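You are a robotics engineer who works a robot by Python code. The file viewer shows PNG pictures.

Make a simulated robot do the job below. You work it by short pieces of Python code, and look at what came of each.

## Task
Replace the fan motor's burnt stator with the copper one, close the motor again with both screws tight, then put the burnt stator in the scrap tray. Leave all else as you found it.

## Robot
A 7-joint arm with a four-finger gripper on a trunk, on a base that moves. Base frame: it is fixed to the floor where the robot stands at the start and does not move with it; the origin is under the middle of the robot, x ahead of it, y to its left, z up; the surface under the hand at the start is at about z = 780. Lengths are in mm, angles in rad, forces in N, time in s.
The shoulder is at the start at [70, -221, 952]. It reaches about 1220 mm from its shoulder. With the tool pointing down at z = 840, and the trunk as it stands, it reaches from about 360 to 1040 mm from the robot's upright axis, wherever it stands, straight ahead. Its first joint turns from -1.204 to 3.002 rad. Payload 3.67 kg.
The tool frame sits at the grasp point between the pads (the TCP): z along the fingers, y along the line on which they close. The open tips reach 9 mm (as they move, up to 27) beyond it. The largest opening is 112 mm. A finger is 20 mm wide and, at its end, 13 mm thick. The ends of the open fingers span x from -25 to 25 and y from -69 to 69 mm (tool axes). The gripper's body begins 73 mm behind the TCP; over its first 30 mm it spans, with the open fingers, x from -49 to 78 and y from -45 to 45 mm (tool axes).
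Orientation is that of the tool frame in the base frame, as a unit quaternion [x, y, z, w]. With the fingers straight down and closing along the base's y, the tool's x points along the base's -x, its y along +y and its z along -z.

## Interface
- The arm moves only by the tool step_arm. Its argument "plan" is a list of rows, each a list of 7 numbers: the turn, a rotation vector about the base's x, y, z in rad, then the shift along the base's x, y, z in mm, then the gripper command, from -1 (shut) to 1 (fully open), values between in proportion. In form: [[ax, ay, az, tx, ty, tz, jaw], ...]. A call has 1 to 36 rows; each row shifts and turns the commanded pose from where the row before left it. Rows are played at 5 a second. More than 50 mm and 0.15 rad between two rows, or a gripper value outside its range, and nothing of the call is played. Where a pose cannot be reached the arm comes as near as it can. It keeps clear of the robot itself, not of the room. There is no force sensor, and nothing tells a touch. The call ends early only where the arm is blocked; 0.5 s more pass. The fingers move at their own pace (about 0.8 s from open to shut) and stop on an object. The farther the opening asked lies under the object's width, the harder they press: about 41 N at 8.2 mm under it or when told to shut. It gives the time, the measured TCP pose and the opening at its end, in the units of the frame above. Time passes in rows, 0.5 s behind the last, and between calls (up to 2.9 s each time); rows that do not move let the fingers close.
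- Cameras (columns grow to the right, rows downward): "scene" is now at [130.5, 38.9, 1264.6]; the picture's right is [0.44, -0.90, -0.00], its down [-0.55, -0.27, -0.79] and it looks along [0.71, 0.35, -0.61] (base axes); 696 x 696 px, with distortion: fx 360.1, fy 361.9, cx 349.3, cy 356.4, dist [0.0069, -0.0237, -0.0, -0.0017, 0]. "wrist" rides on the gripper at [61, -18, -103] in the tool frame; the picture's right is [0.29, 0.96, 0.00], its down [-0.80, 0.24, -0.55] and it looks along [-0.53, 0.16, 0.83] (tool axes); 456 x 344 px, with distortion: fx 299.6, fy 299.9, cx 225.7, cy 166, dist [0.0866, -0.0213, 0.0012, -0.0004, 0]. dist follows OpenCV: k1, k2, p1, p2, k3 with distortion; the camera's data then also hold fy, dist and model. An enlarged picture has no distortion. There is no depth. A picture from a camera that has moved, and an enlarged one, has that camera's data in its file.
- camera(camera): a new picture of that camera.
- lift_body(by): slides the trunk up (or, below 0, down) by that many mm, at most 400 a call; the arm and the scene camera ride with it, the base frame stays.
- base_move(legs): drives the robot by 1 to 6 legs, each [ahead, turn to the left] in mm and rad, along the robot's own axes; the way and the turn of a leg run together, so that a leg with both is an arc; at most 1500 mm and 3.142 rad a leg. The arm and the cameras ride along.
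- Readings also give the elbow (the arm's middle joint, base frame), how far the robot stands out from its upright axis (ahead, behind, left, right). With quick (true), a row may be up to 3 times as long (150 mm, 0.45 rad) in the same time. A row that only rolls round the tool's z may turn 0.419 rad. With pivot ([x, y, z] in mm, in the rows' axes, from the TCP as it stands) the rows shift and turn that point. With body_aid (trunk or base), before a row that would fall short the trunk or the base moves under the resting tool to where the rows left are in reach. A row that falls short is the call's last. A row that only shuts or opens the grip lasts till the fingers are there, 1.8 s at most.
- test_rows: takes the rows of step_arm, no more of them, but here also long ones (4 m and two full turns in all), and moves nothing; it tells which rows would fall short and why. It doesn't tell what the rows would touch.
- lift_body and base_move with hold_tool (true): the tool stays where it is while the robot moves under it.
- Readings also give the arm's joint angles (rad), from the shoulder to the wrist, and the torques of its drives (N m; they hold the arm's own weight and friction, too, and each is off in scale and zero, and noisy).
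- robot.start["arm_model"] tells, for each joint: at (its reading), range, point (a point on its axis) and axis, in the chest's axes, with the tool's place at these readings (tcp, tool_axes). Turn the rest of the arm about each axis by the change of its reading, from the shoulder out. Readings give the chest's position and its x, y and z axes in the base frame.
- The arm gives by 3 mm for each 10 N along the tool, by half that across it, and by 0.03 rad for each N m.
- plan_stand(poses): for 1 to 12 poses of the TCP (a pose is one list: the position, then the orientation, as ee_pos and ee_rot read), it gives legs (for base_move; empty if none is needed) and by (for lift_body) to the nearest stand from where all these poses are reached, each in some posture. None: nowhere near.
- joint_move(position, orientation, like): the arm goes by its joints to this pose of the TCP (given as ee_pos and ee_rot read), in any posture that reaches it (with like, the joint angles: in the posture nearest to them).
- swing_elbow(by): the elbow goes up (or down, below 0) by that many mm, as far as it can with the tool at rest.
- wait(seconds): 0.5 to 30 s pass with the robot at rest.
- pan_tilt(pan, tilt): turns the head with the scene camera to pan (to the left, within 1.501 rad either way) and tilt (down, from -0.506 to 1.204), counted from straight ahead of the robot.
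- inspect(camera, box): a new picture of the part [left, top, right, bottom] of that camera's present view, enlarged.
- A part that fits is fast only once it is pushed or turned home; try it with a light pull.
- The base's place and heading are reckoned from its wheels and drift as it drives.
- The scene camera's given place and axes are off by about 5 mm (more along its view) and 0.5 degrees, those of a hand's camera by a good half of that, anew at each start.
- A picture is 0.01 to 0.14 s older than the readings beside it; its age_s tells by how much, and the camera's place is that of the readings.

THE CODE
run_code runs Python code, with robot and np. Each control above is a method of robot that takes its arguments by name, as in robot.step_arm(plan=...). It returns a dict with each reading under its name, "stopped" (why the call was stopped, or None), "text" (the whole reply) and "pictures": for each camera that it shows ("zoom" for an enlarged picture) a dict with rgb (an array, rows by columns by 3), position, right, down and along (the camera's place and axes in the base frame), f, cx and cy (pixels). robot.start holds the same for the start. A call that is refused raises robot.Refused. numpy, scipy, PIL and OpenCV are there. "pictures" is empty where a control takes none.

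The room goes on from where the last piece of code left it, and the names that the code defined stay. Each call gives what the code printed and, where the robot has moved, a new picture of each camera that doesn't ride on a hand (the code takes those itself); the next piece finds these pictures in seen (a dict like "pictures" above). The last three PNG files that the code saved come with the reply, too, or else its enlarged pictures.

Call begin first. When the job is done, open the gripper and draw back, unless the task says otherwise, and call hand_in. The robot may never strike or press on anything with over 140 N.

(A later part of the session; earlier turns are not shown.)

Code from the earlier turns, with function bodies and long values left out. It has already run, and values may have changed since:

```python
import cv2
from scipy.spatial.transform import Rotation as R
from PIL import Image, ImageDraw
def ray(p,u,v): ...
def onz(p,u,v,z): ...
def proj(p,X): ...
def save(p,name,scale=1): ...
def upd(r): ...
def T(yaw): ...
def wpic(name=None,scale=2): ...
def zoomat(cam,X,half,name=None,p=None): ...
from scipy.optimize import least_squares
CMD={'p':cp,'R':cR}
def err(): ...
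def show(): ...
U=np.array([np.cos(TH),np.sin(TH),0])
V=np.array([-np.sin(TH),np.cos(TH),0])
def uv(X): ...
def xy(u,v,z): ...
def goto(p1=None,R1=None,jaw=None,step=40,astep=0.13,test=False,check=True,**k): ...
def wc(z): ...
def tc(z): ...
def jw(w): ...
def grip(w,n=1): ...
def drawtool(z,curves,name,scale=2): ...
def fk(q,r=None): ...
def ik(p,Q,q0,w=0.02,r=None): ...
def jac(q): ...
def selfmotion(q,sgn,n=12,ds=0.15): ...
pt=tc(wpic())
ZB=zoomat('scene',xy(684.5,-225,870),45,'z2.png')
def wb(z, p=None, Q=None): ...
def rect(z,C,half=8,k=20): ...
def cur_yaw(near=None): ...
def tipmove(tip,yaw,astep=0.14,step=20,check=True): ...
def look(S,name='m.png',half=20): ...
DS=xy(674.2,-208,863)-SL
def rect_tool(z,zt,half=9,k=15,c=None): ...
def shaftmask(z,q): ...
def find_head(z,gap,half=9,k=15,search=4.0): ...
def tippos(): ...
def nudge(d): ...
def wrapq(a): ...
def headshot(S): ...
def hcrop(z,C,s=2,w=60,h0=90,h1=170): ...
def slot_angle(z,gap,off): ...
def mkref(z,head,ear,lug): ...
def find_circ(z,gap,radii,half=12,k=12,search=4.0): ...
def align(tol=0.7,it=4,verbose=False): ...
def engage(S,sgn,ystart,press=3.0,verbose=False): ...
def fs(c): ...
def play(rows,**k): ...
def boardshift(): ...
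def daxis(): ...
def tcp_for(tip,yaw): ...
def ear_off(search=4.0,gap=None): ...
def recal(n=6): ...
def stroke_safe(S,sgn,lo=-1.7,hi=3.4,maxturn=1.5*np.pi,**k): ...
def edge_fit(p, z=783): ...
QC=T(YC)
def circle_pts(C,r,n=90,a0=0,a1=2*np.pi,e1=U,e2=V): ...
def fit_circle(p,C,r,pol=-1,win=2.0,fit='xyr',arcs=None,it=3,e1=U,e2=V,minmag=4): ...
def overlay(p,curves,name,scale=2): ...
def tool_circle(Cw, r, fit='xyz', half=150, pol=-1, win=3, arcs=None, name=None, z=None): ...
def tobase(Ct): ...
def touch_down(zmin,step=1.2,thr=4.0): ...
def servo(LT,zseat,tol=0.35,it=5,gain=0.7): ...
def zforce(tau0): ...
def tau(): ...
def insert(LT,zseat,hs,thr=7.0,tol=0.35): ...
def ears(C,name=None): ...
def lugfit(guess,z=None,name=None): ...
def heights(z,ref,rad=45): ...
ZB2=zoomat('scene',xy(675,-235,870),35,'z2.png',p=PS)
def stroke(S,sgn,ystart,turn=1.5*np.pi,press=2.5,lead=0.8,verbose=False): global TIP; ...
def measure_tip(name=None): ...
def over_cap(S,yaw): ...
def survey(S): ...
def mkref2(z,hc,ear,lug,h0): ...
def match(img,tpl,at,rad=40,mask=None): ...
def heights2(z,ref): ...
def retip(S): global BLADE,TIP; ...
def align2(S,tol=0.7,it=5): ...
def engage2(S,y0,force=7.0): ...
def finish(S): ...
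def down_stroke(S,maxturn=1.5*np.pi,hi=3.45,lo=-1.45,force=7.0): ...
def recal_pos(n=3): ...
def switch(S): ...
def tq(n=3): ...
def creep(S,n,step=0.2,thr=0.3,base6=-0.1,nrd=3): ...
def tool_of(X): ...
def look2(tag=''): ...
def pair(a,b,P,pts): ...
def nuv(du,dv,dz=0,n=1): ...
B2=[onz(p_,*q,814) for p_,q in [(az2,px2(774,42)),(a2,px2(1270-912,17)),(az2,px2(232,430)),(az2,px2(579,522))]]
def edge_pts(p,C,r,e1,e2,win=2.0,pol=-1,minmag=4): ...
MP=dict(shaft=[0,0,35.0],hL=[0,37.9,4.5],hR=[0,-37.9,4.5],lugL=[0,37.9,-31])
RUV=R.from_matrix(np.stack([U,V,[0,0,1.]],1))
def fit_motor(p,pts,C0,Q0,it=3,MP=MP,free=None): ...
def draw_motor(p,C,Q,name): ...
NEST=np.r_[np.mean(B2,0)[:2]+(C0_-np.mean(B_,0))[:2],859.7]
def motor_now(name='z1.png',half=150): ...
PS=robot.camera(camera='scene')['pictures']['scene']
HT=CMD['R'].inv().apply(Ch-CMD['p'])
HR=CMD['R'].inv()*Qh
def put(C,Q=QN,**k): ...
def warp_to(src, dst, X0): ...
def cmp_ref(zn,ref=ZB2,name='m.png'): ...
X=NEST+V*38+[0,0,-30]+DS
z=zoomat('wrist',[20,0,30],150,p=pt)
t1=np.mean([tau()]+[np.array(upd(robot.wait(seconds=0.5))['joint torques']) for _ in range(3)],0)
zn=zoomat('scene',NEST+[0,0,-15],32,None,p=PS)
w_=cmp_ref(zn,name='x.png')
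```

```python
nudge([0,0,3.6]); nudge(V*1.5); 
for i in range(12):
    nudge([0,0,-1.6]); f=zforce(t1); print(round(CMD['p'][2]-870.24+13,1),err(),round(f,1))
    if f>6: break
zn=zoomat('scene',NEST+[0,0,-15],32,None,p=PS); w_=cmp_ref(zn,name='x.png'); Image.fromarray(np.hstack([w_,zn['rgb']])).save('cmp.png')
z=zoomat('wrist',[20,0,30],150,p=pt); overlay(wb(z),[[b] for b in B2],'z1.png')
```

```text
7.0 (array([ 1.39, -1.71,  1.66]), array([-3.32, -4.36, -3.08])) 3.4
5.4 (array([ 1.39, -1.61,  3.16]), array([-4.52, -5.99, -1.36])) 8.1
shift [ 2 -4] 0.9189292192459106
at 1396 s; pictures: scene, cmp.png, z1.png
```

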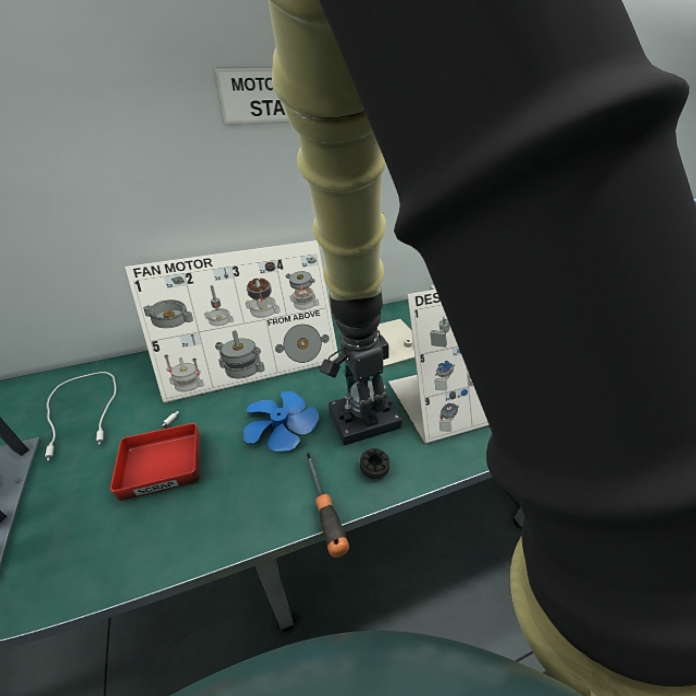

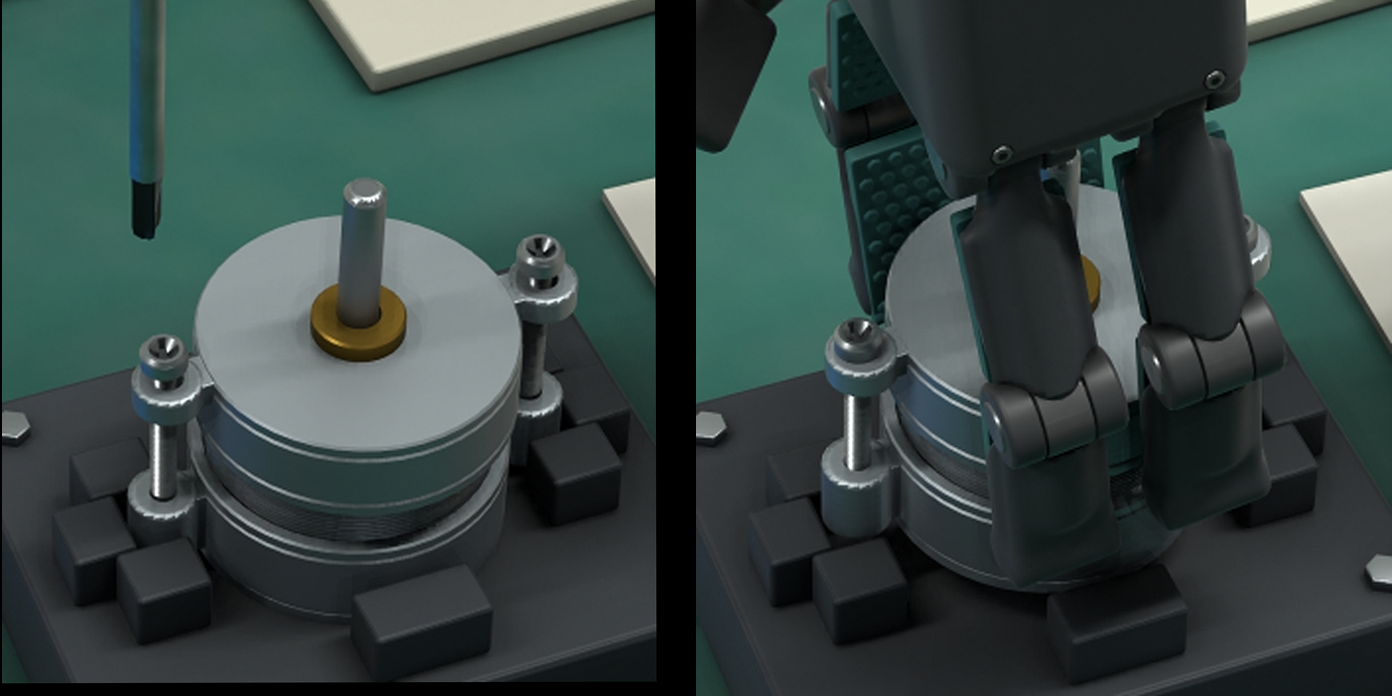

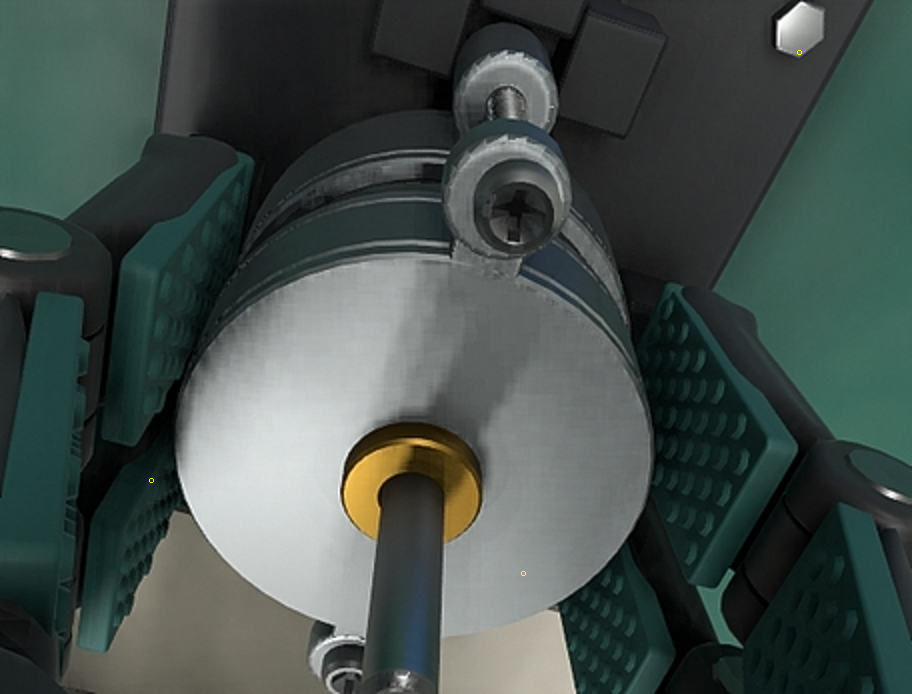

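```python
def turn_about(Pv,rv):
    Q=R.from_rotvec(rv); goto(Pv+Q.apply(CMD['p']-Pv),Q*CMD['R'],check=False)
nudge([0,0,4.0]); turn_about(np.r_[(CMD['p']+V*38)[:2],830],np.array([0,0,np.radians(-1.3)])); nudge(-V*0.4)
for i in range(12):
    nudge([0,0,-1.6]); f=zforce(t1); print(round(CMD['p'][2]-870.24+13,1),err(),round(f,1))
    if f>6: break
zn=zoomat('scene',NEST+[0,0,-15],32,None,p=PS); w_=cmp_ref(zn,name='x.png'); Image.fromarray(np.hstack([w_,zn['rgb']])).save('cmp.png')
z=zoomat('wrist',[20,0,30],150,p=pt); overlay(wb(z),[[b] for b in B2],'z1.png')
```

```text
7.8 (array([ 0.34, -0.82,  1.36]), array([-0.72, -1.85,  2.35])) 2.4
6.2 (array([ 0.44, -0.82,  2.96]), array([-0.72, -1.85,  2.35])) 9.8
shift [ 2 -4] 0.9194127321243286
at 1399 s; pictures: scene, cmp.png, z1.png
```

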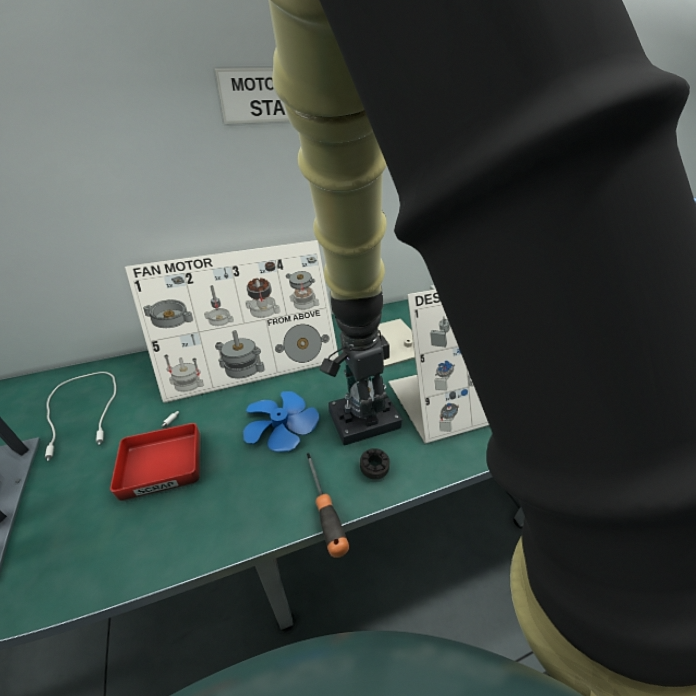

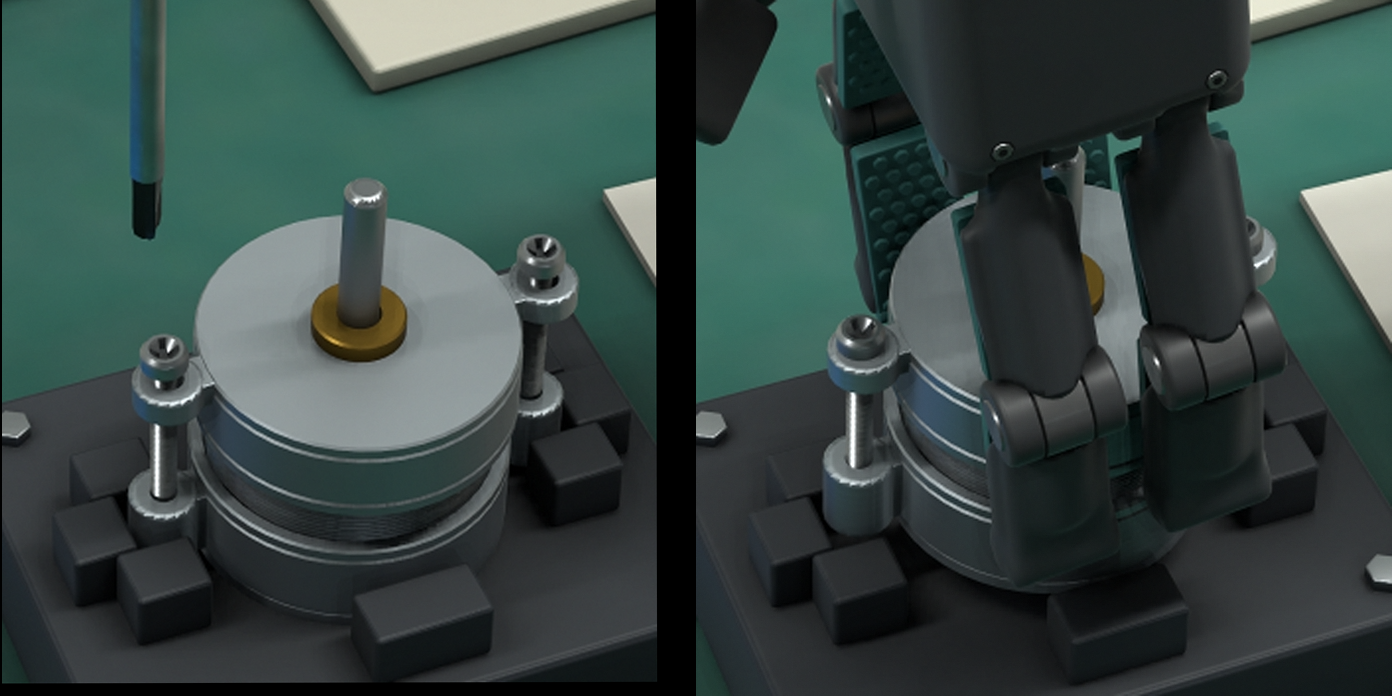

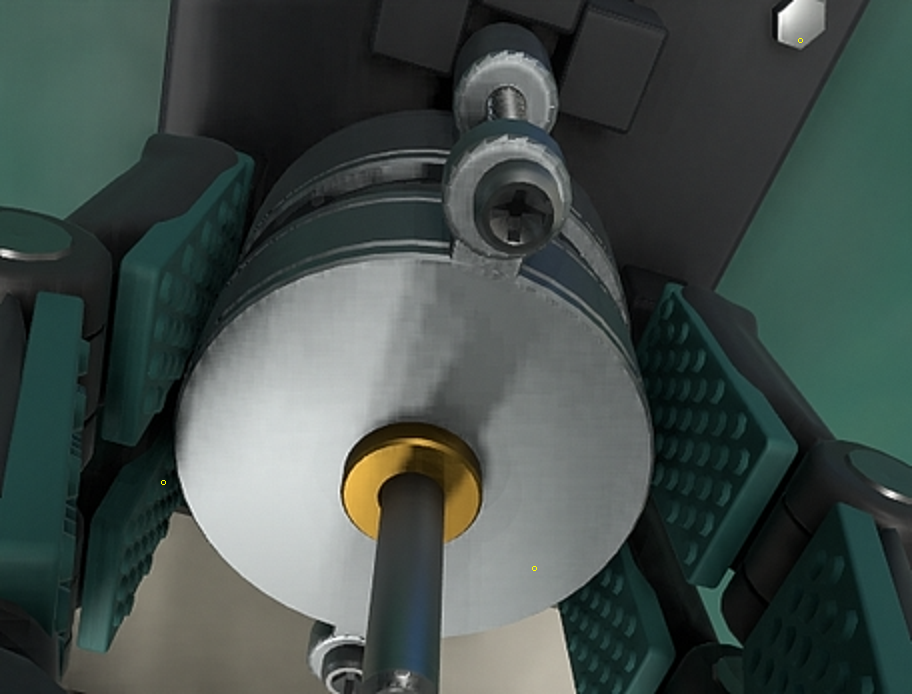

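```python
nudge([0,0,3.6]); nudge(U*1.3)
for i in range(12):
    nudge([0,0,-1.6]); f=zforce(t1); print(round(CMD['p'][2]-870.24+13,1),err(),round(f,1))
    if f>6: break
zn=zoomat('scene',NEST+[0,0,-15],32,None,p=PS); w_=cmp_ref(zn,name='x.png'); Image.fromarray(np.hstack([w_,zn['rgb']])).save('cmp.png')
z=zoomat('wrist',[20,0,30],150,p=pt); overlay(wb(z),[[b] for b in B2],'z1.png')
```

```text
8.2 (array([ 0.14, -0.92,  2.66]), array([-4.12,  0.43,  3.81])) -2.2
6.6 (array([ 0.14, -1.12,  3.66]), array([-1.83, -3.51,  2.4 ])) 3.0
5.0 (array([-0.06, -1.12,  5.16]), array([-2.42, -7.93,  2.59])) 7.4
shift [ 2 -4] 0.9128914475440979
at 1401 s; pictures: scene, cmp.png, z1.png
```

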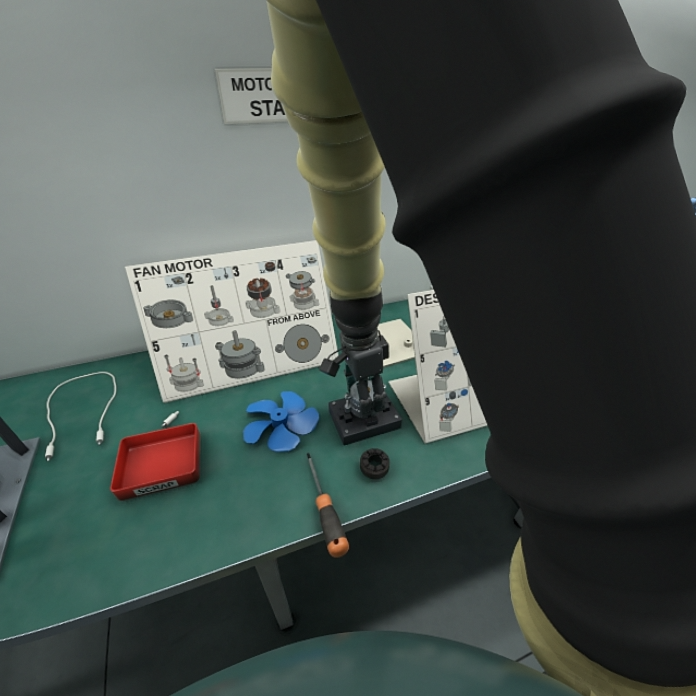

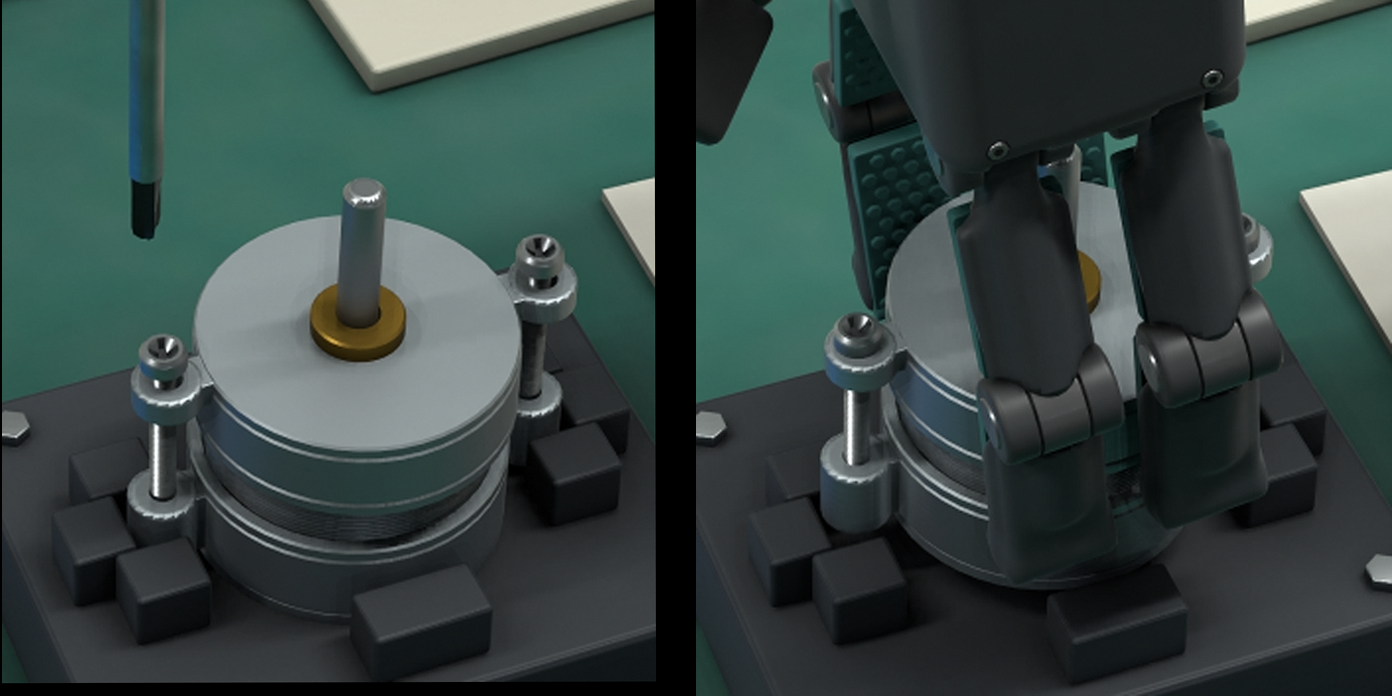

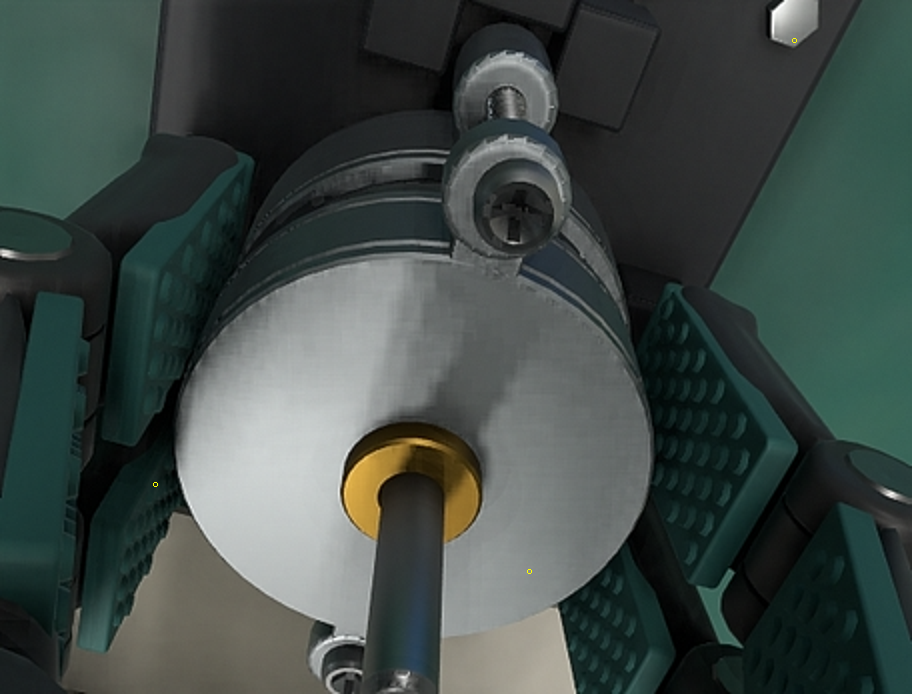

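```python
nudge([0,0,6]); show()
z=zoomat('wrist',[3,0,0],150,p=pt); zt_=tc(z)
def draw_t(zt_,HT,HR,name):
    M=HR.as_matrix(); cur=[circle_pts(HT,30.1,e1=M[:,0],e2=M[:,1])[0]]
    for k,r_ in (('hL',3.4),('hR',3.4),('lugL',6.3),('shaft',3.2)): cur.append(circle_pts(HT+HR.apply(MP[k]),r_,e1=M[:,0],e2=M[:,1])[0])
    cur.append(circle_pts(HT+HR.apply([0,0,4]),8.5,e1=M[:,0],e2=M[:,1])[0])
    drawtool(zt_,cur,name,scale=3)
draw_t(zt_,HT,HR,'z1.png')
```

```text
t 1401.8 cmd [727.16  34.42 868.24] err [ 0.24  0.18 -0.24] mrad [-3. -2.  2.] w 59.7 
  q [2.594, -0.236, -0.127, 2.164, 0.356, -0.456, 1.255] tau [39.25, 4.18, -7.03, -10.87, -0.12, 0.64, -0.11] elbow [452.8, 67.0, 1489.3] chest z 1078.7
at 1402 s; pictures: scene, z1.png
```

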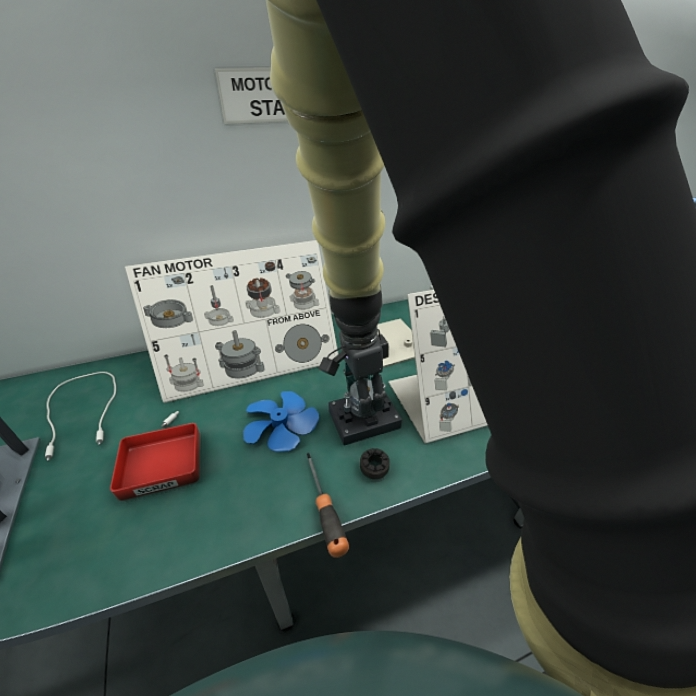

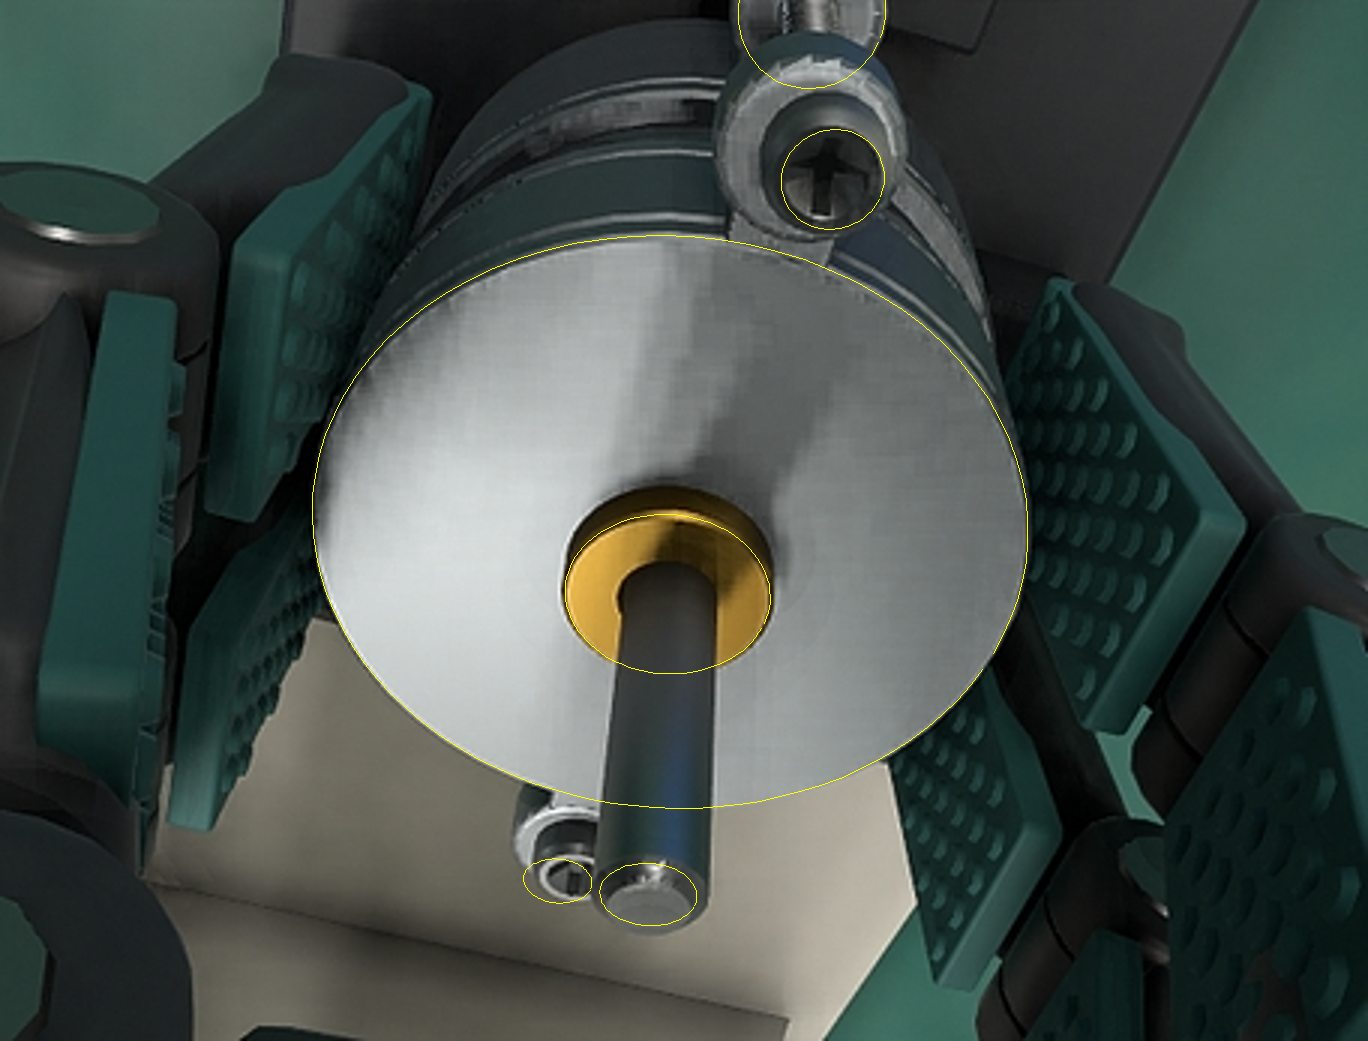

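```python
def px3(u,v): return ((u+0.5)/3-0.5,(v+0.5)/3-0.5)
pts=dict(shaft=px3(649,908),hL=px3(826,177),hR=px3(572,880),lugL=px3(810,12))
o=np.array(zt_['position']); M=HR.as_matrix(); qq=edge_pts(zt_,HT,30.1,M[:,0],M[:,1],win=0.8); rays=np.array([ray(zt_,*x)[1] for x in qq])
def f(x):
    c=HT+x[:3]; q=R.from_rotvec(x[3:6]/50)*HR; n=q.apply([0,0,1.]); res=[]
    mp=dict(shaft=[0,0,35+x[6]],hL=[0,37.9,4.5+x[7]],hR=[0,-37.9,4.5+x[7]],lugL=[0,37.9,-31+x[8]])
    for key,px in pts.items():
        X=c+q.apply(mp[key]); d=ray(zt_,*px)[1]; w=X-o; res+=list(5*(w-d*(w@d)))
    P_=o+rays*(((c-o)@n)/(rays@n))[:,None]; res+=list(np.linalg.norm(P_-c,axis=1)-30.1-x[9])
    return np.r_[res,x[6:9]*1.0,x[9]*5]
s=least_squares(f,np.zeros(10),loss='soft_l1',f_scale=1.0); print(s.x,s.fun[:12].reshape(-1,3)/5)
HT2=HT+s.x[:3]; HR2=R.from_rotvec(s.x[3:6]/50)*HR
print('motor now',uv(CMD['p']+CMD['R'].apply(HT2)),np.degrees((RUV.inv()*CMD['R']*HR2).as_rotvec()))
draw_t(zt_,HT2,HR2,'z1.png')
z2=zoomat('wrist',[30,0,50],110,p=pt); drawtool(tc(z2),[[[0,0,0]]],'z2.png',scale=3)
```

```text
[ 0.06  0.19 -0.22 -0.1   0.2  -0.92  0.72 -0.48  0.13 -0.04] [[ 0.04  0.07  0.02]
 [ 0.01 -0.04  0.01]
 [-0.08 -0.49 -0.  ]
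 [-0.06 -0.23  0.02]]
motor now [ 683.22 -251.81  870.91] [ 0.21 -0.01 -0.99]
at 1402 s; pictures: z1.png, z2.png
```

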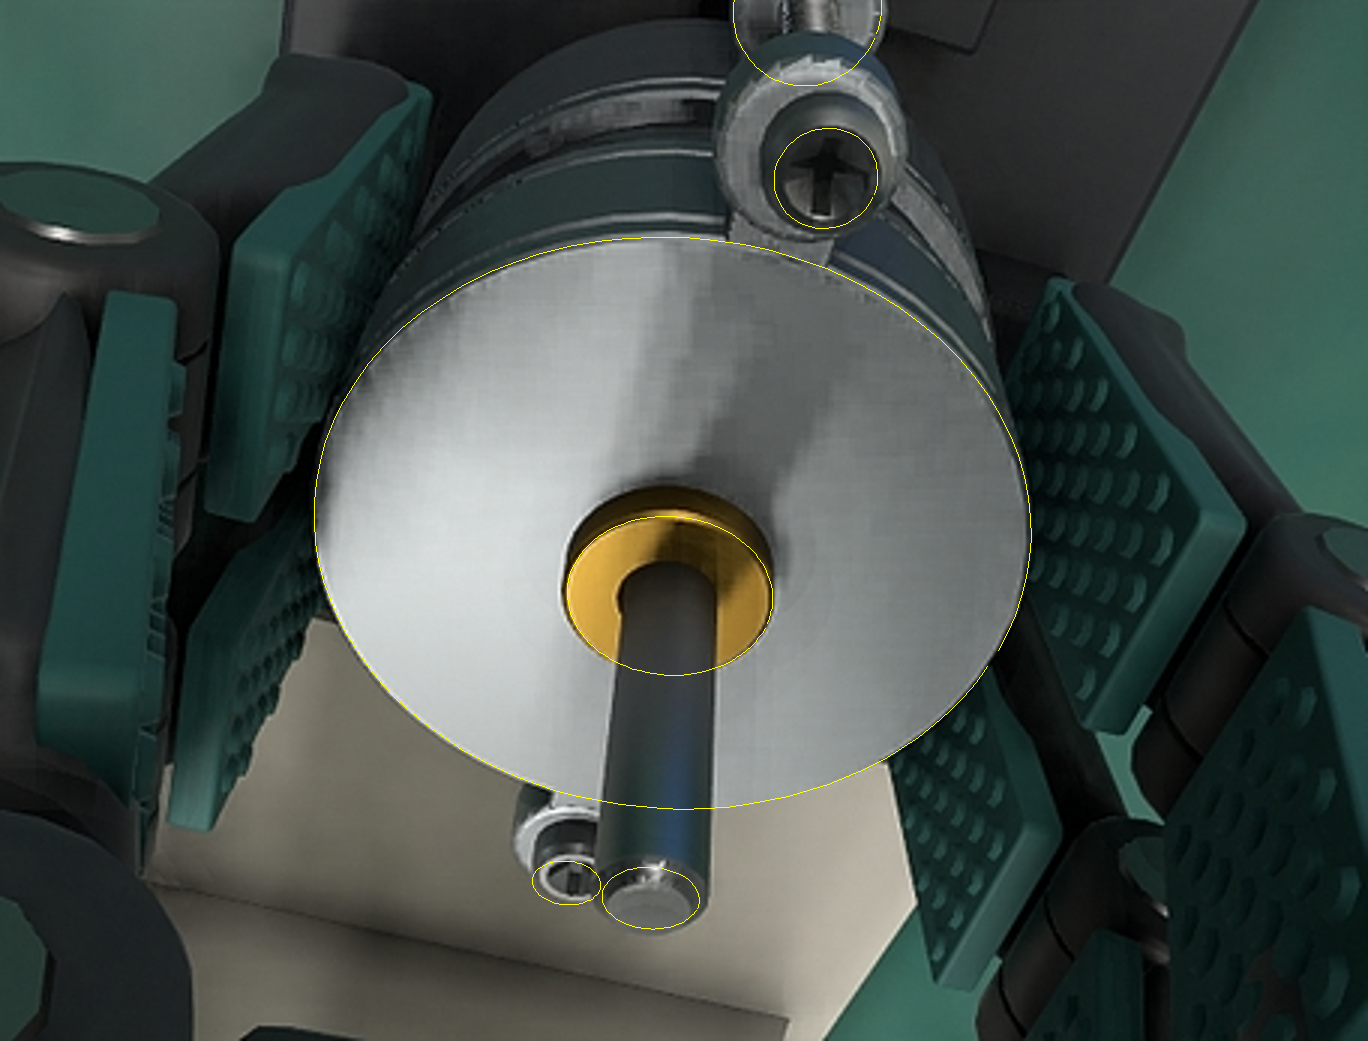

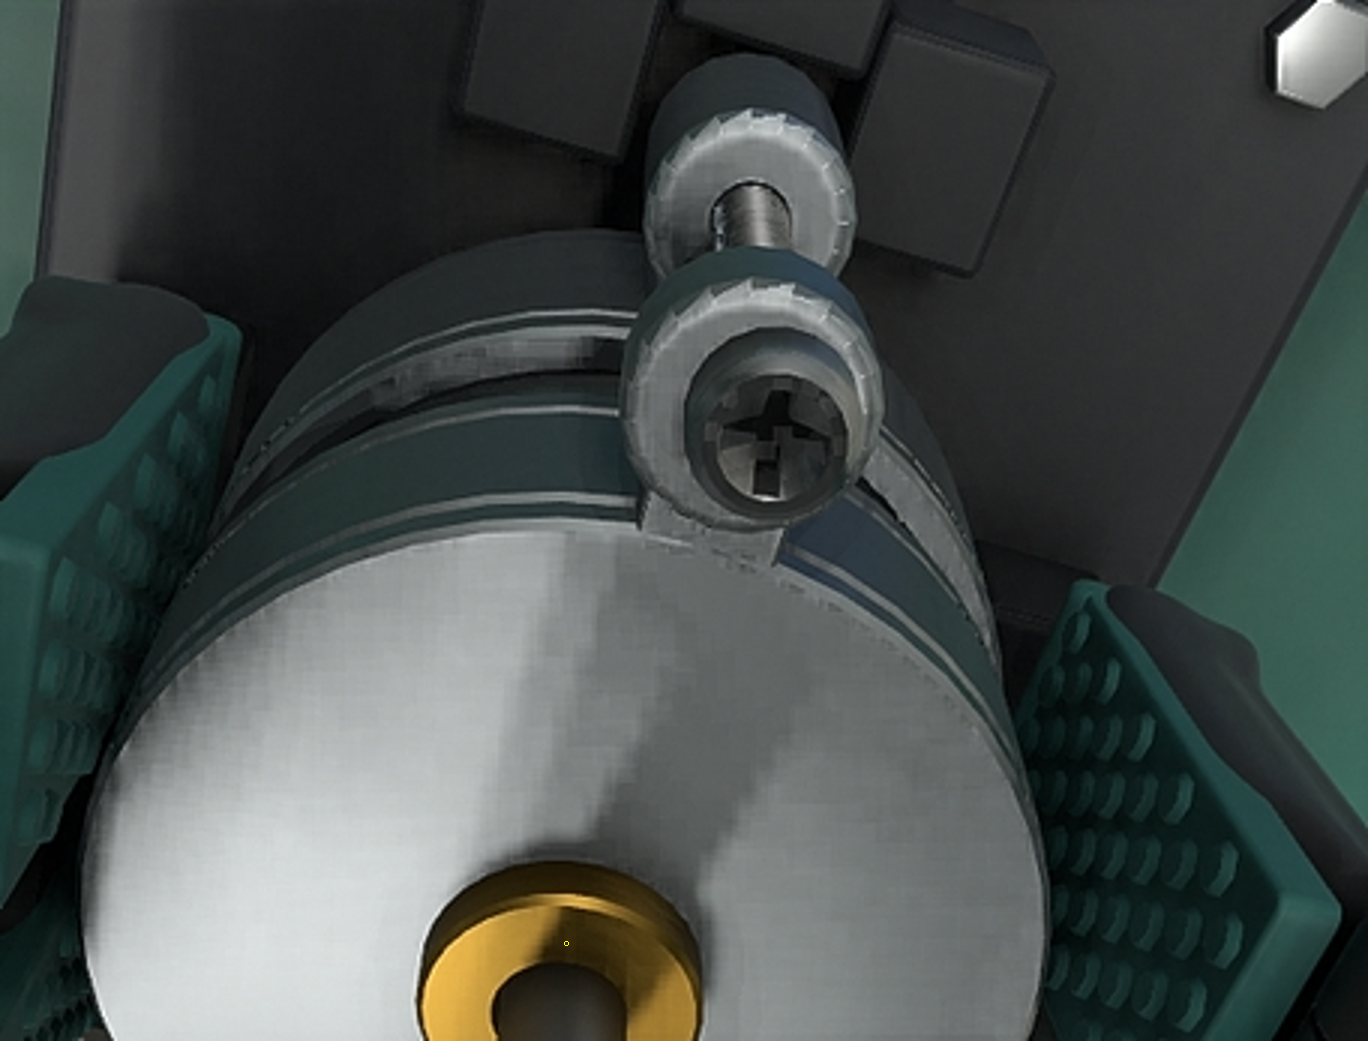

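```python
w2=wb(z2)
def P3(u,v,zz): return uv(onz(w2,*px3(u,v),zz))
for zz in (812,):
    fe=[P3(68,0,zz),P3(43,270,zz)]; be=[P3(1366,178,zz),P3(1152,580,zz)]
    print(fe,be,'yaws',[np.degrees(np.arctan2(-(e[0][0]-e[1][0]),e[0][1]-e[1][1])) for e in (fe,be)])
for zz in (820,822):
    print(zz,'front blk',P3(463,115,zz),P3(620,162,zz),P3(665,5,zz),'back blk',P3(972,277,zz),P3(1055,70,zz),P3(893,25,zz),P3(858,240,zz),'end',P3(680,18,zz),P3(857,78,zz))
print('bolt',P3(1322,50,814),uv(B2[0]))
Cn=CMD['p']+CMD['R'].apply(HT2); Qn=CMD['R']*HR2
print('lugL',uv(Cn+Qn.apply([0,37.9,-44])),'lugR',uv(Cn+Qn.apply([0,-37.9,-44])),'foot',uv(Cn+Qn.apply([0,0,-48])))
```

```text
[array([ 635.26, -220.48,  812.  ]), array([ 635.11, -240.39,  812.  ])] [array([ 731.51, -205.64,  812.  ]), array([ 730.76, -240.27,  812.  ])] yaws [np.float64(-0.4423788198775356), np.float64(-1.2443611002973478)]
820 front blk [ 664.8  -218.05  820.  ] [ 676.38 -218.    820.  ] [ 676.58 -207.43  820.  ] back blk [ 703.78 -218.53  820.  ] [ 703.86 -203.88  820.  ] [ 692.01 -204.32  820.  ] [ 694.71 -218.37  820.  ] end [ 677.8  -207.91  820.  ] [ 690.81 -208.13  820.  ]
822 front blk [ 664.84 -217.53  822.  ] [ 676.26 -217.48  822.  ] [ 676.46 -207.05  822.  ] back blk [ 703.28 -218.    822.  ] [ 703.36 -203.55  822.  ] [ 691.68 -203.98  822.  ] [ 694.34 -217.85  822.  ] end [ 677.67 -207.53  822.  ] [ 690.49 -207.75  822.  ]
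bolt [ 723.18 -198.41  814.  ] [ 723.07 -199.57  814.  ]
lugL [ 683.88 -213.75  827.06] lugR [ 682.57 -289.54  826.77] foot [ 683.23 -251.63  822.91]
at 1402 s; pictures: none, as the robot has not moved
```

```python
HT,HR=HT2,HR2
turn_about(np.r_[(CMD['p']+V*38)[:2],830],np.array([0,0,np.radians(-0.8)])); nudge(-V*1.0)
def hgt(): return CMD['p'][2]-870.24+13
def lower(thr=4.5,step=1.2,n=14):
    for i in range(n):
        nudge([0,0,-step]); f=zforce(t1); e=err(); print(round(hgt(),1),'real',round(hgt()+e[0][2],1),uv(e[0])[:2],'rot U,V',np.round([e[1]@U,e[1]@V],1),round(f,1))
        if f>thr: return f
lower()
zn=zoomat('scene',NEST+[0,0,-15],32,None,p=PS); w_=cmp_ref(zn,name='x.png'); Image.fromarray(np.hstack([w_,zn['rgb']])).save('cmp.png')
z2=zoomat('wrist',[30,0,50],110,p=pt); drawtool(tc(z2),[[[0,0,0]]],'z2.png',scale=2)
```

```text
9.8 real 11.9 [-0.12  0.38] rot U,V [-0.7  0.6] -0.4
8.6 real 10.6 [0.4  0.59] rot U,V [-1.8  2.2] 0.4
7.4 real 9.3 [-0.4  0.5] rot U,V [-0.7  0.6] 0.1
6.2 real 9.1 [-0.4  0.5] rot U,V [-5.2  0.1] 5.5
shift [ 1 -3] 0.9167110323905945
at 1405 s; pictures: scene, cmp.png, z2.png
```

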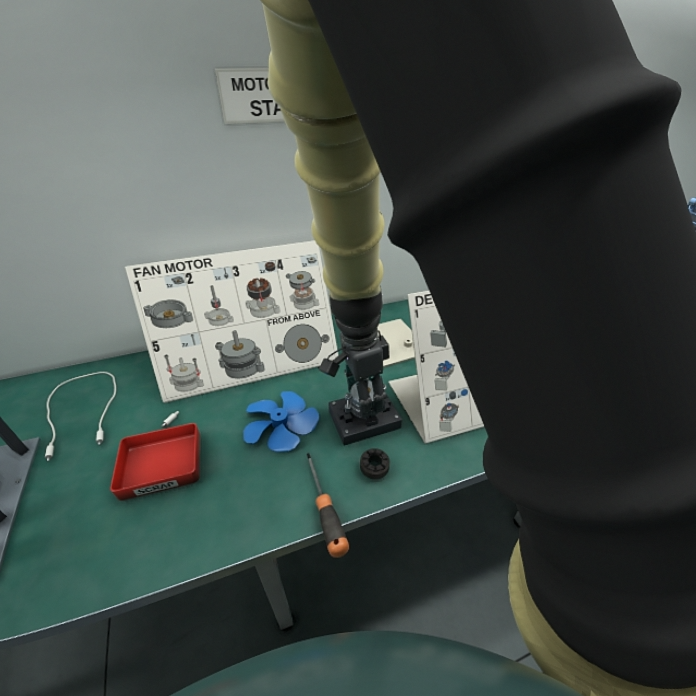

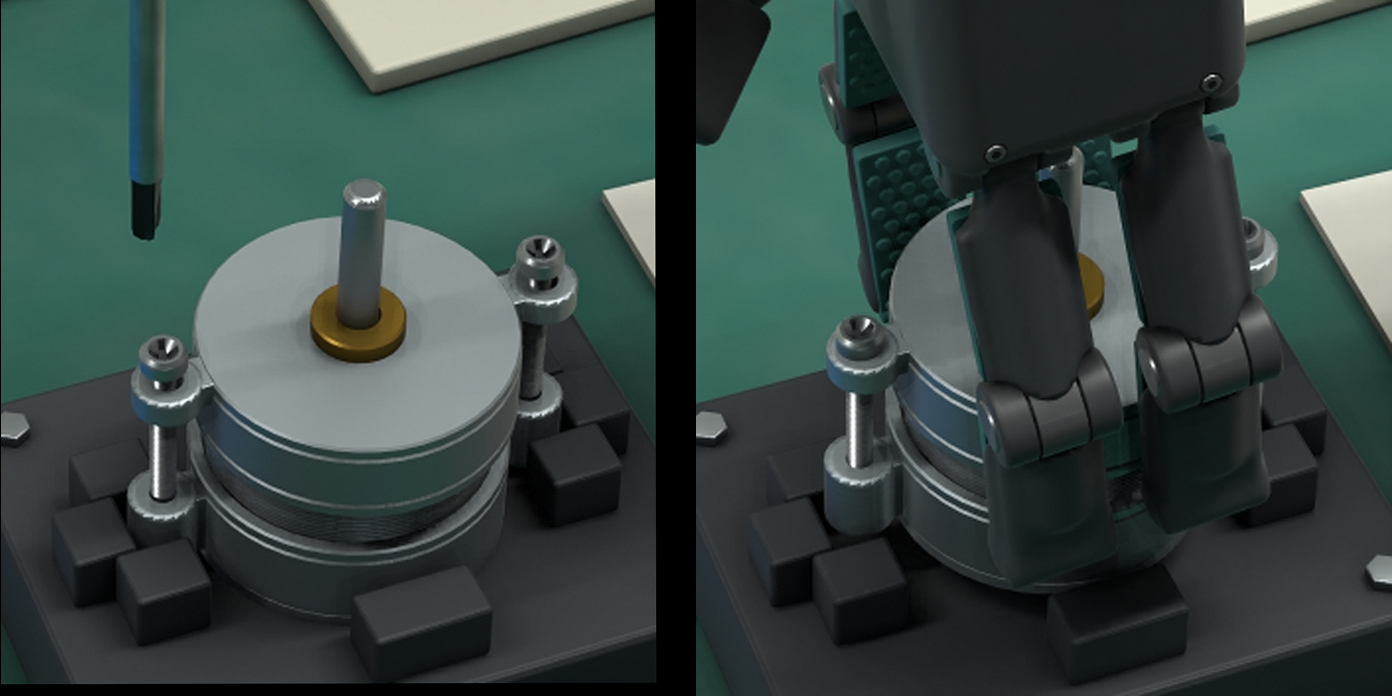

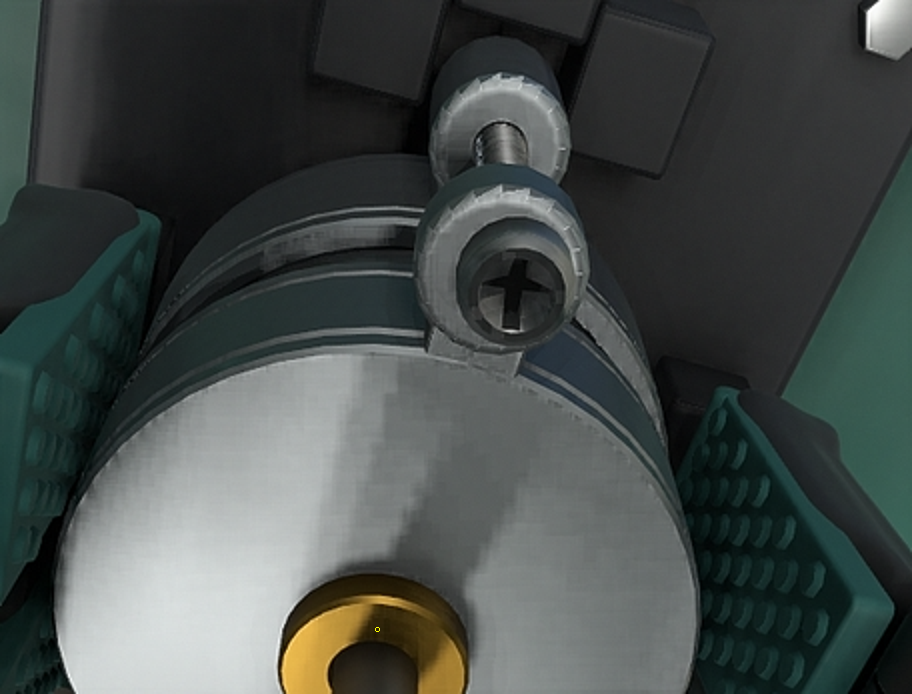

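```python
def rep(tag):
    f=zforce(t1); e=err(); print(tag,round(hgt(),1),'real',round(hgt()+e[0][2],1),uv(e[0])[:2],'rot U,V,z',np.round([e[1]@U,e[1]@V,e[1][2]],1),round(f,1)); return f,hgt()+e[0][2]
PvL=lambda:np.r_[(CMD['p']+V*38)[:2],830]
steps=[('v+',lambda:nudge(V*0.7)),('v+',lambda:nudge(V*0.7)),('yaw+',lambda:turn_about(PvL(),np.array([0,0,0.015]))),('yaw+',lambda:turn_about(PvL(),np.array([0,0,0.015]))),('yaw-',lambda:turn_about(PvL(),np.array([0,0,-0.045]))),('yaw-',lambda:turn_about(PvL(),np.array([0,0,-0.015])))]
for tag,fn in steps:
    fn(); f,hr=rep(tag)
    if f<1.8 or hr<8.0: print('in?'); lower(thr=5.5); break
zn=zoomat('scene',NEST+[0,0,-15],32,None,p=PS); w_=cmp_ref(zn,name='x.png'); Image.fromarray(np.hstack([w_,zn['rgb']])).save('cmp.png')
z2=zoomat('wrist',[30,0,50],110,p=pt); drawtool(tc(z2),[[[0,0,0]]],'z2.png',scale=2)
```

```text
v+ 6.2 real 9.0 [-0.58 -0.13] rot U,V,z [-8.   0.8  3.4] 3.1
v+ 6.2 real 9.0 [-0.57 -0.29] rot U,V,z [-6.8 -1.   1.8] 4.7
yaw+ 6.2 real 7.6 [-0.26 -0.77] rot U,V,z [-0.2 -3.2 -0.3] -0.5
in?
5.0 real 7.5 [ 0.38 -0.28] rot U,V [-1.4 -1.6] 1.6
3.8 real 6.0 [-1.58 -1.08] rot U,V [-0.2 -3.2] 1.0
2.6 real 4.3 [-0.17 -0.05] rot U,V [ 0.3 -0.5] 0.2
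1.4 real 3.6 [-0.52 -0.88] rot U,V [-0.3 -3.3] 0.5
0.2 real 2.7 [-1.05 -0.33] rot U,V [ 0.8 -4.9] -0.4
-1.0 real 2.0 [-1.02 -2.84] rot U,V [-0.3 -3.3] -0.7
-2.2 real 0.1 [ 0.4  -1.27] rot U,V [ 0.3 -0.6] -1.4
-3.4 real -0.3 [ 0.32 -1.45] rot U,V [ 3.1 -1.2] 0.4
-4.6 real -0.3 [ 0.36 -1.36] rot U,V [ 3.1 -1.2] 8.3
shift [ 1 -3] 0.9130974411964417
at 1411 s; pictures: scene, cmp.png, z2.png
```

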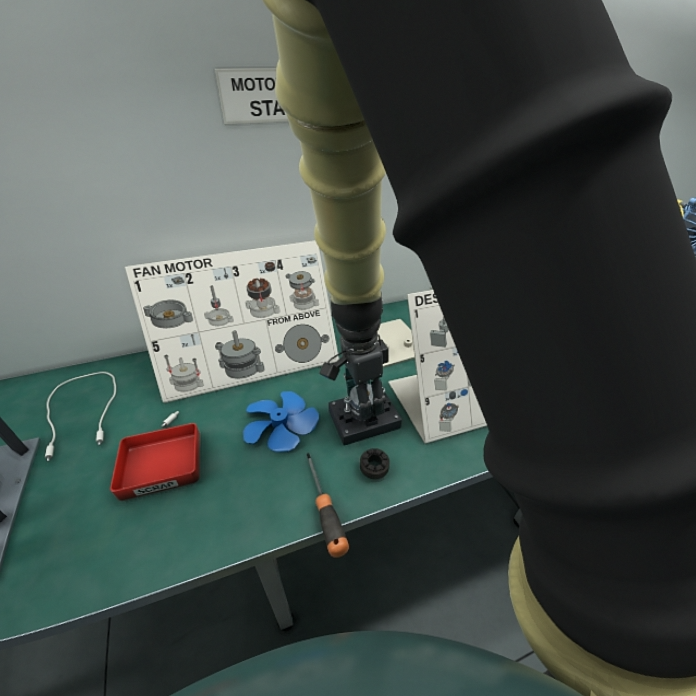

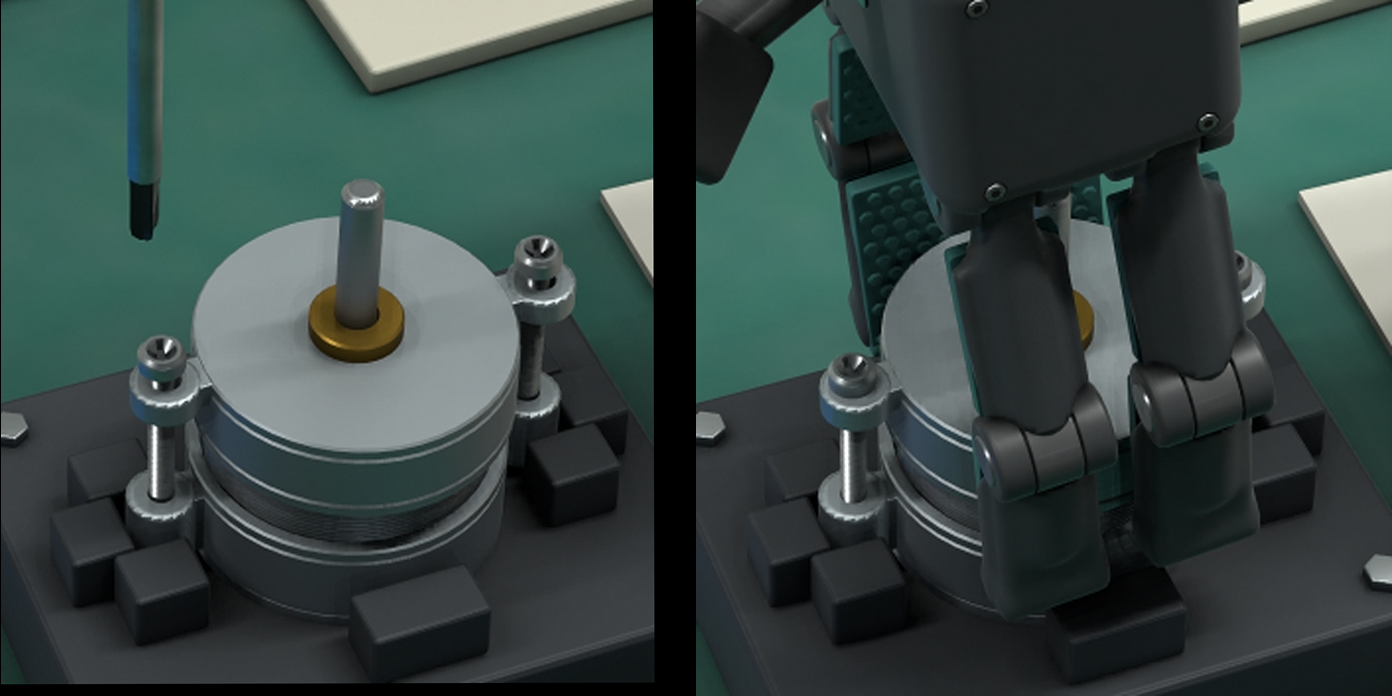

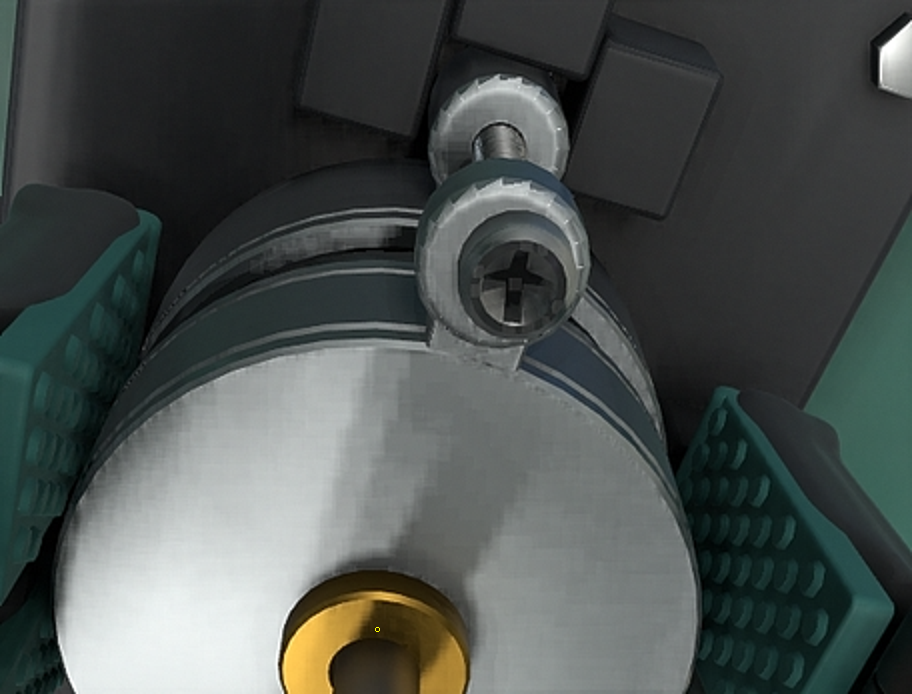

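```python
nudge([0,0,1.2]); print(grip(62),grip(68),grip(82))
goto(CMD['p']+[0,0,45],step=10); goto(xy(682,-225,940),QC,jaw=jw(100)); show()
C3=wpic(); C3c=(CMD['p'].copy(),CMD['R'])
C3z=zoomat('wrist',NEST,114,p=wb(C3)); save(C3z,'z1.png',2)
goto(xy(660,-150,1000),T(-0.4)); 
zn=zoomat('scene',NEST+[0,0,-15],32,None,p=PS); w_=cmp_ref(zn,ref=ZB,name='x.png'); Image.fromarray(np.hstack([w_,zn['rgb']])).save('cmp.png'); ZSEAT=zn
```

```text
61.9 67.6 81.7
t 1415.4 cmd [715.78  58.34 940.  ] err [ 1.42 -0.84  0.9 ] mrad [-2. -3. -3.] w 99.4 
  q [2.73, -0.187, -0.094, 2.147, 0.356, -0.62, 1.244] tau [31.43, 3.7, -4.73, -10.58, 0.09, -0.01, -0.14] elbow [408.2, 22.8, 1533.3] chest z 1078.5
shift [ 21 -12] 0.984099805355072
at 1417 s; pictures: scene, z1.png, cmp.png
```

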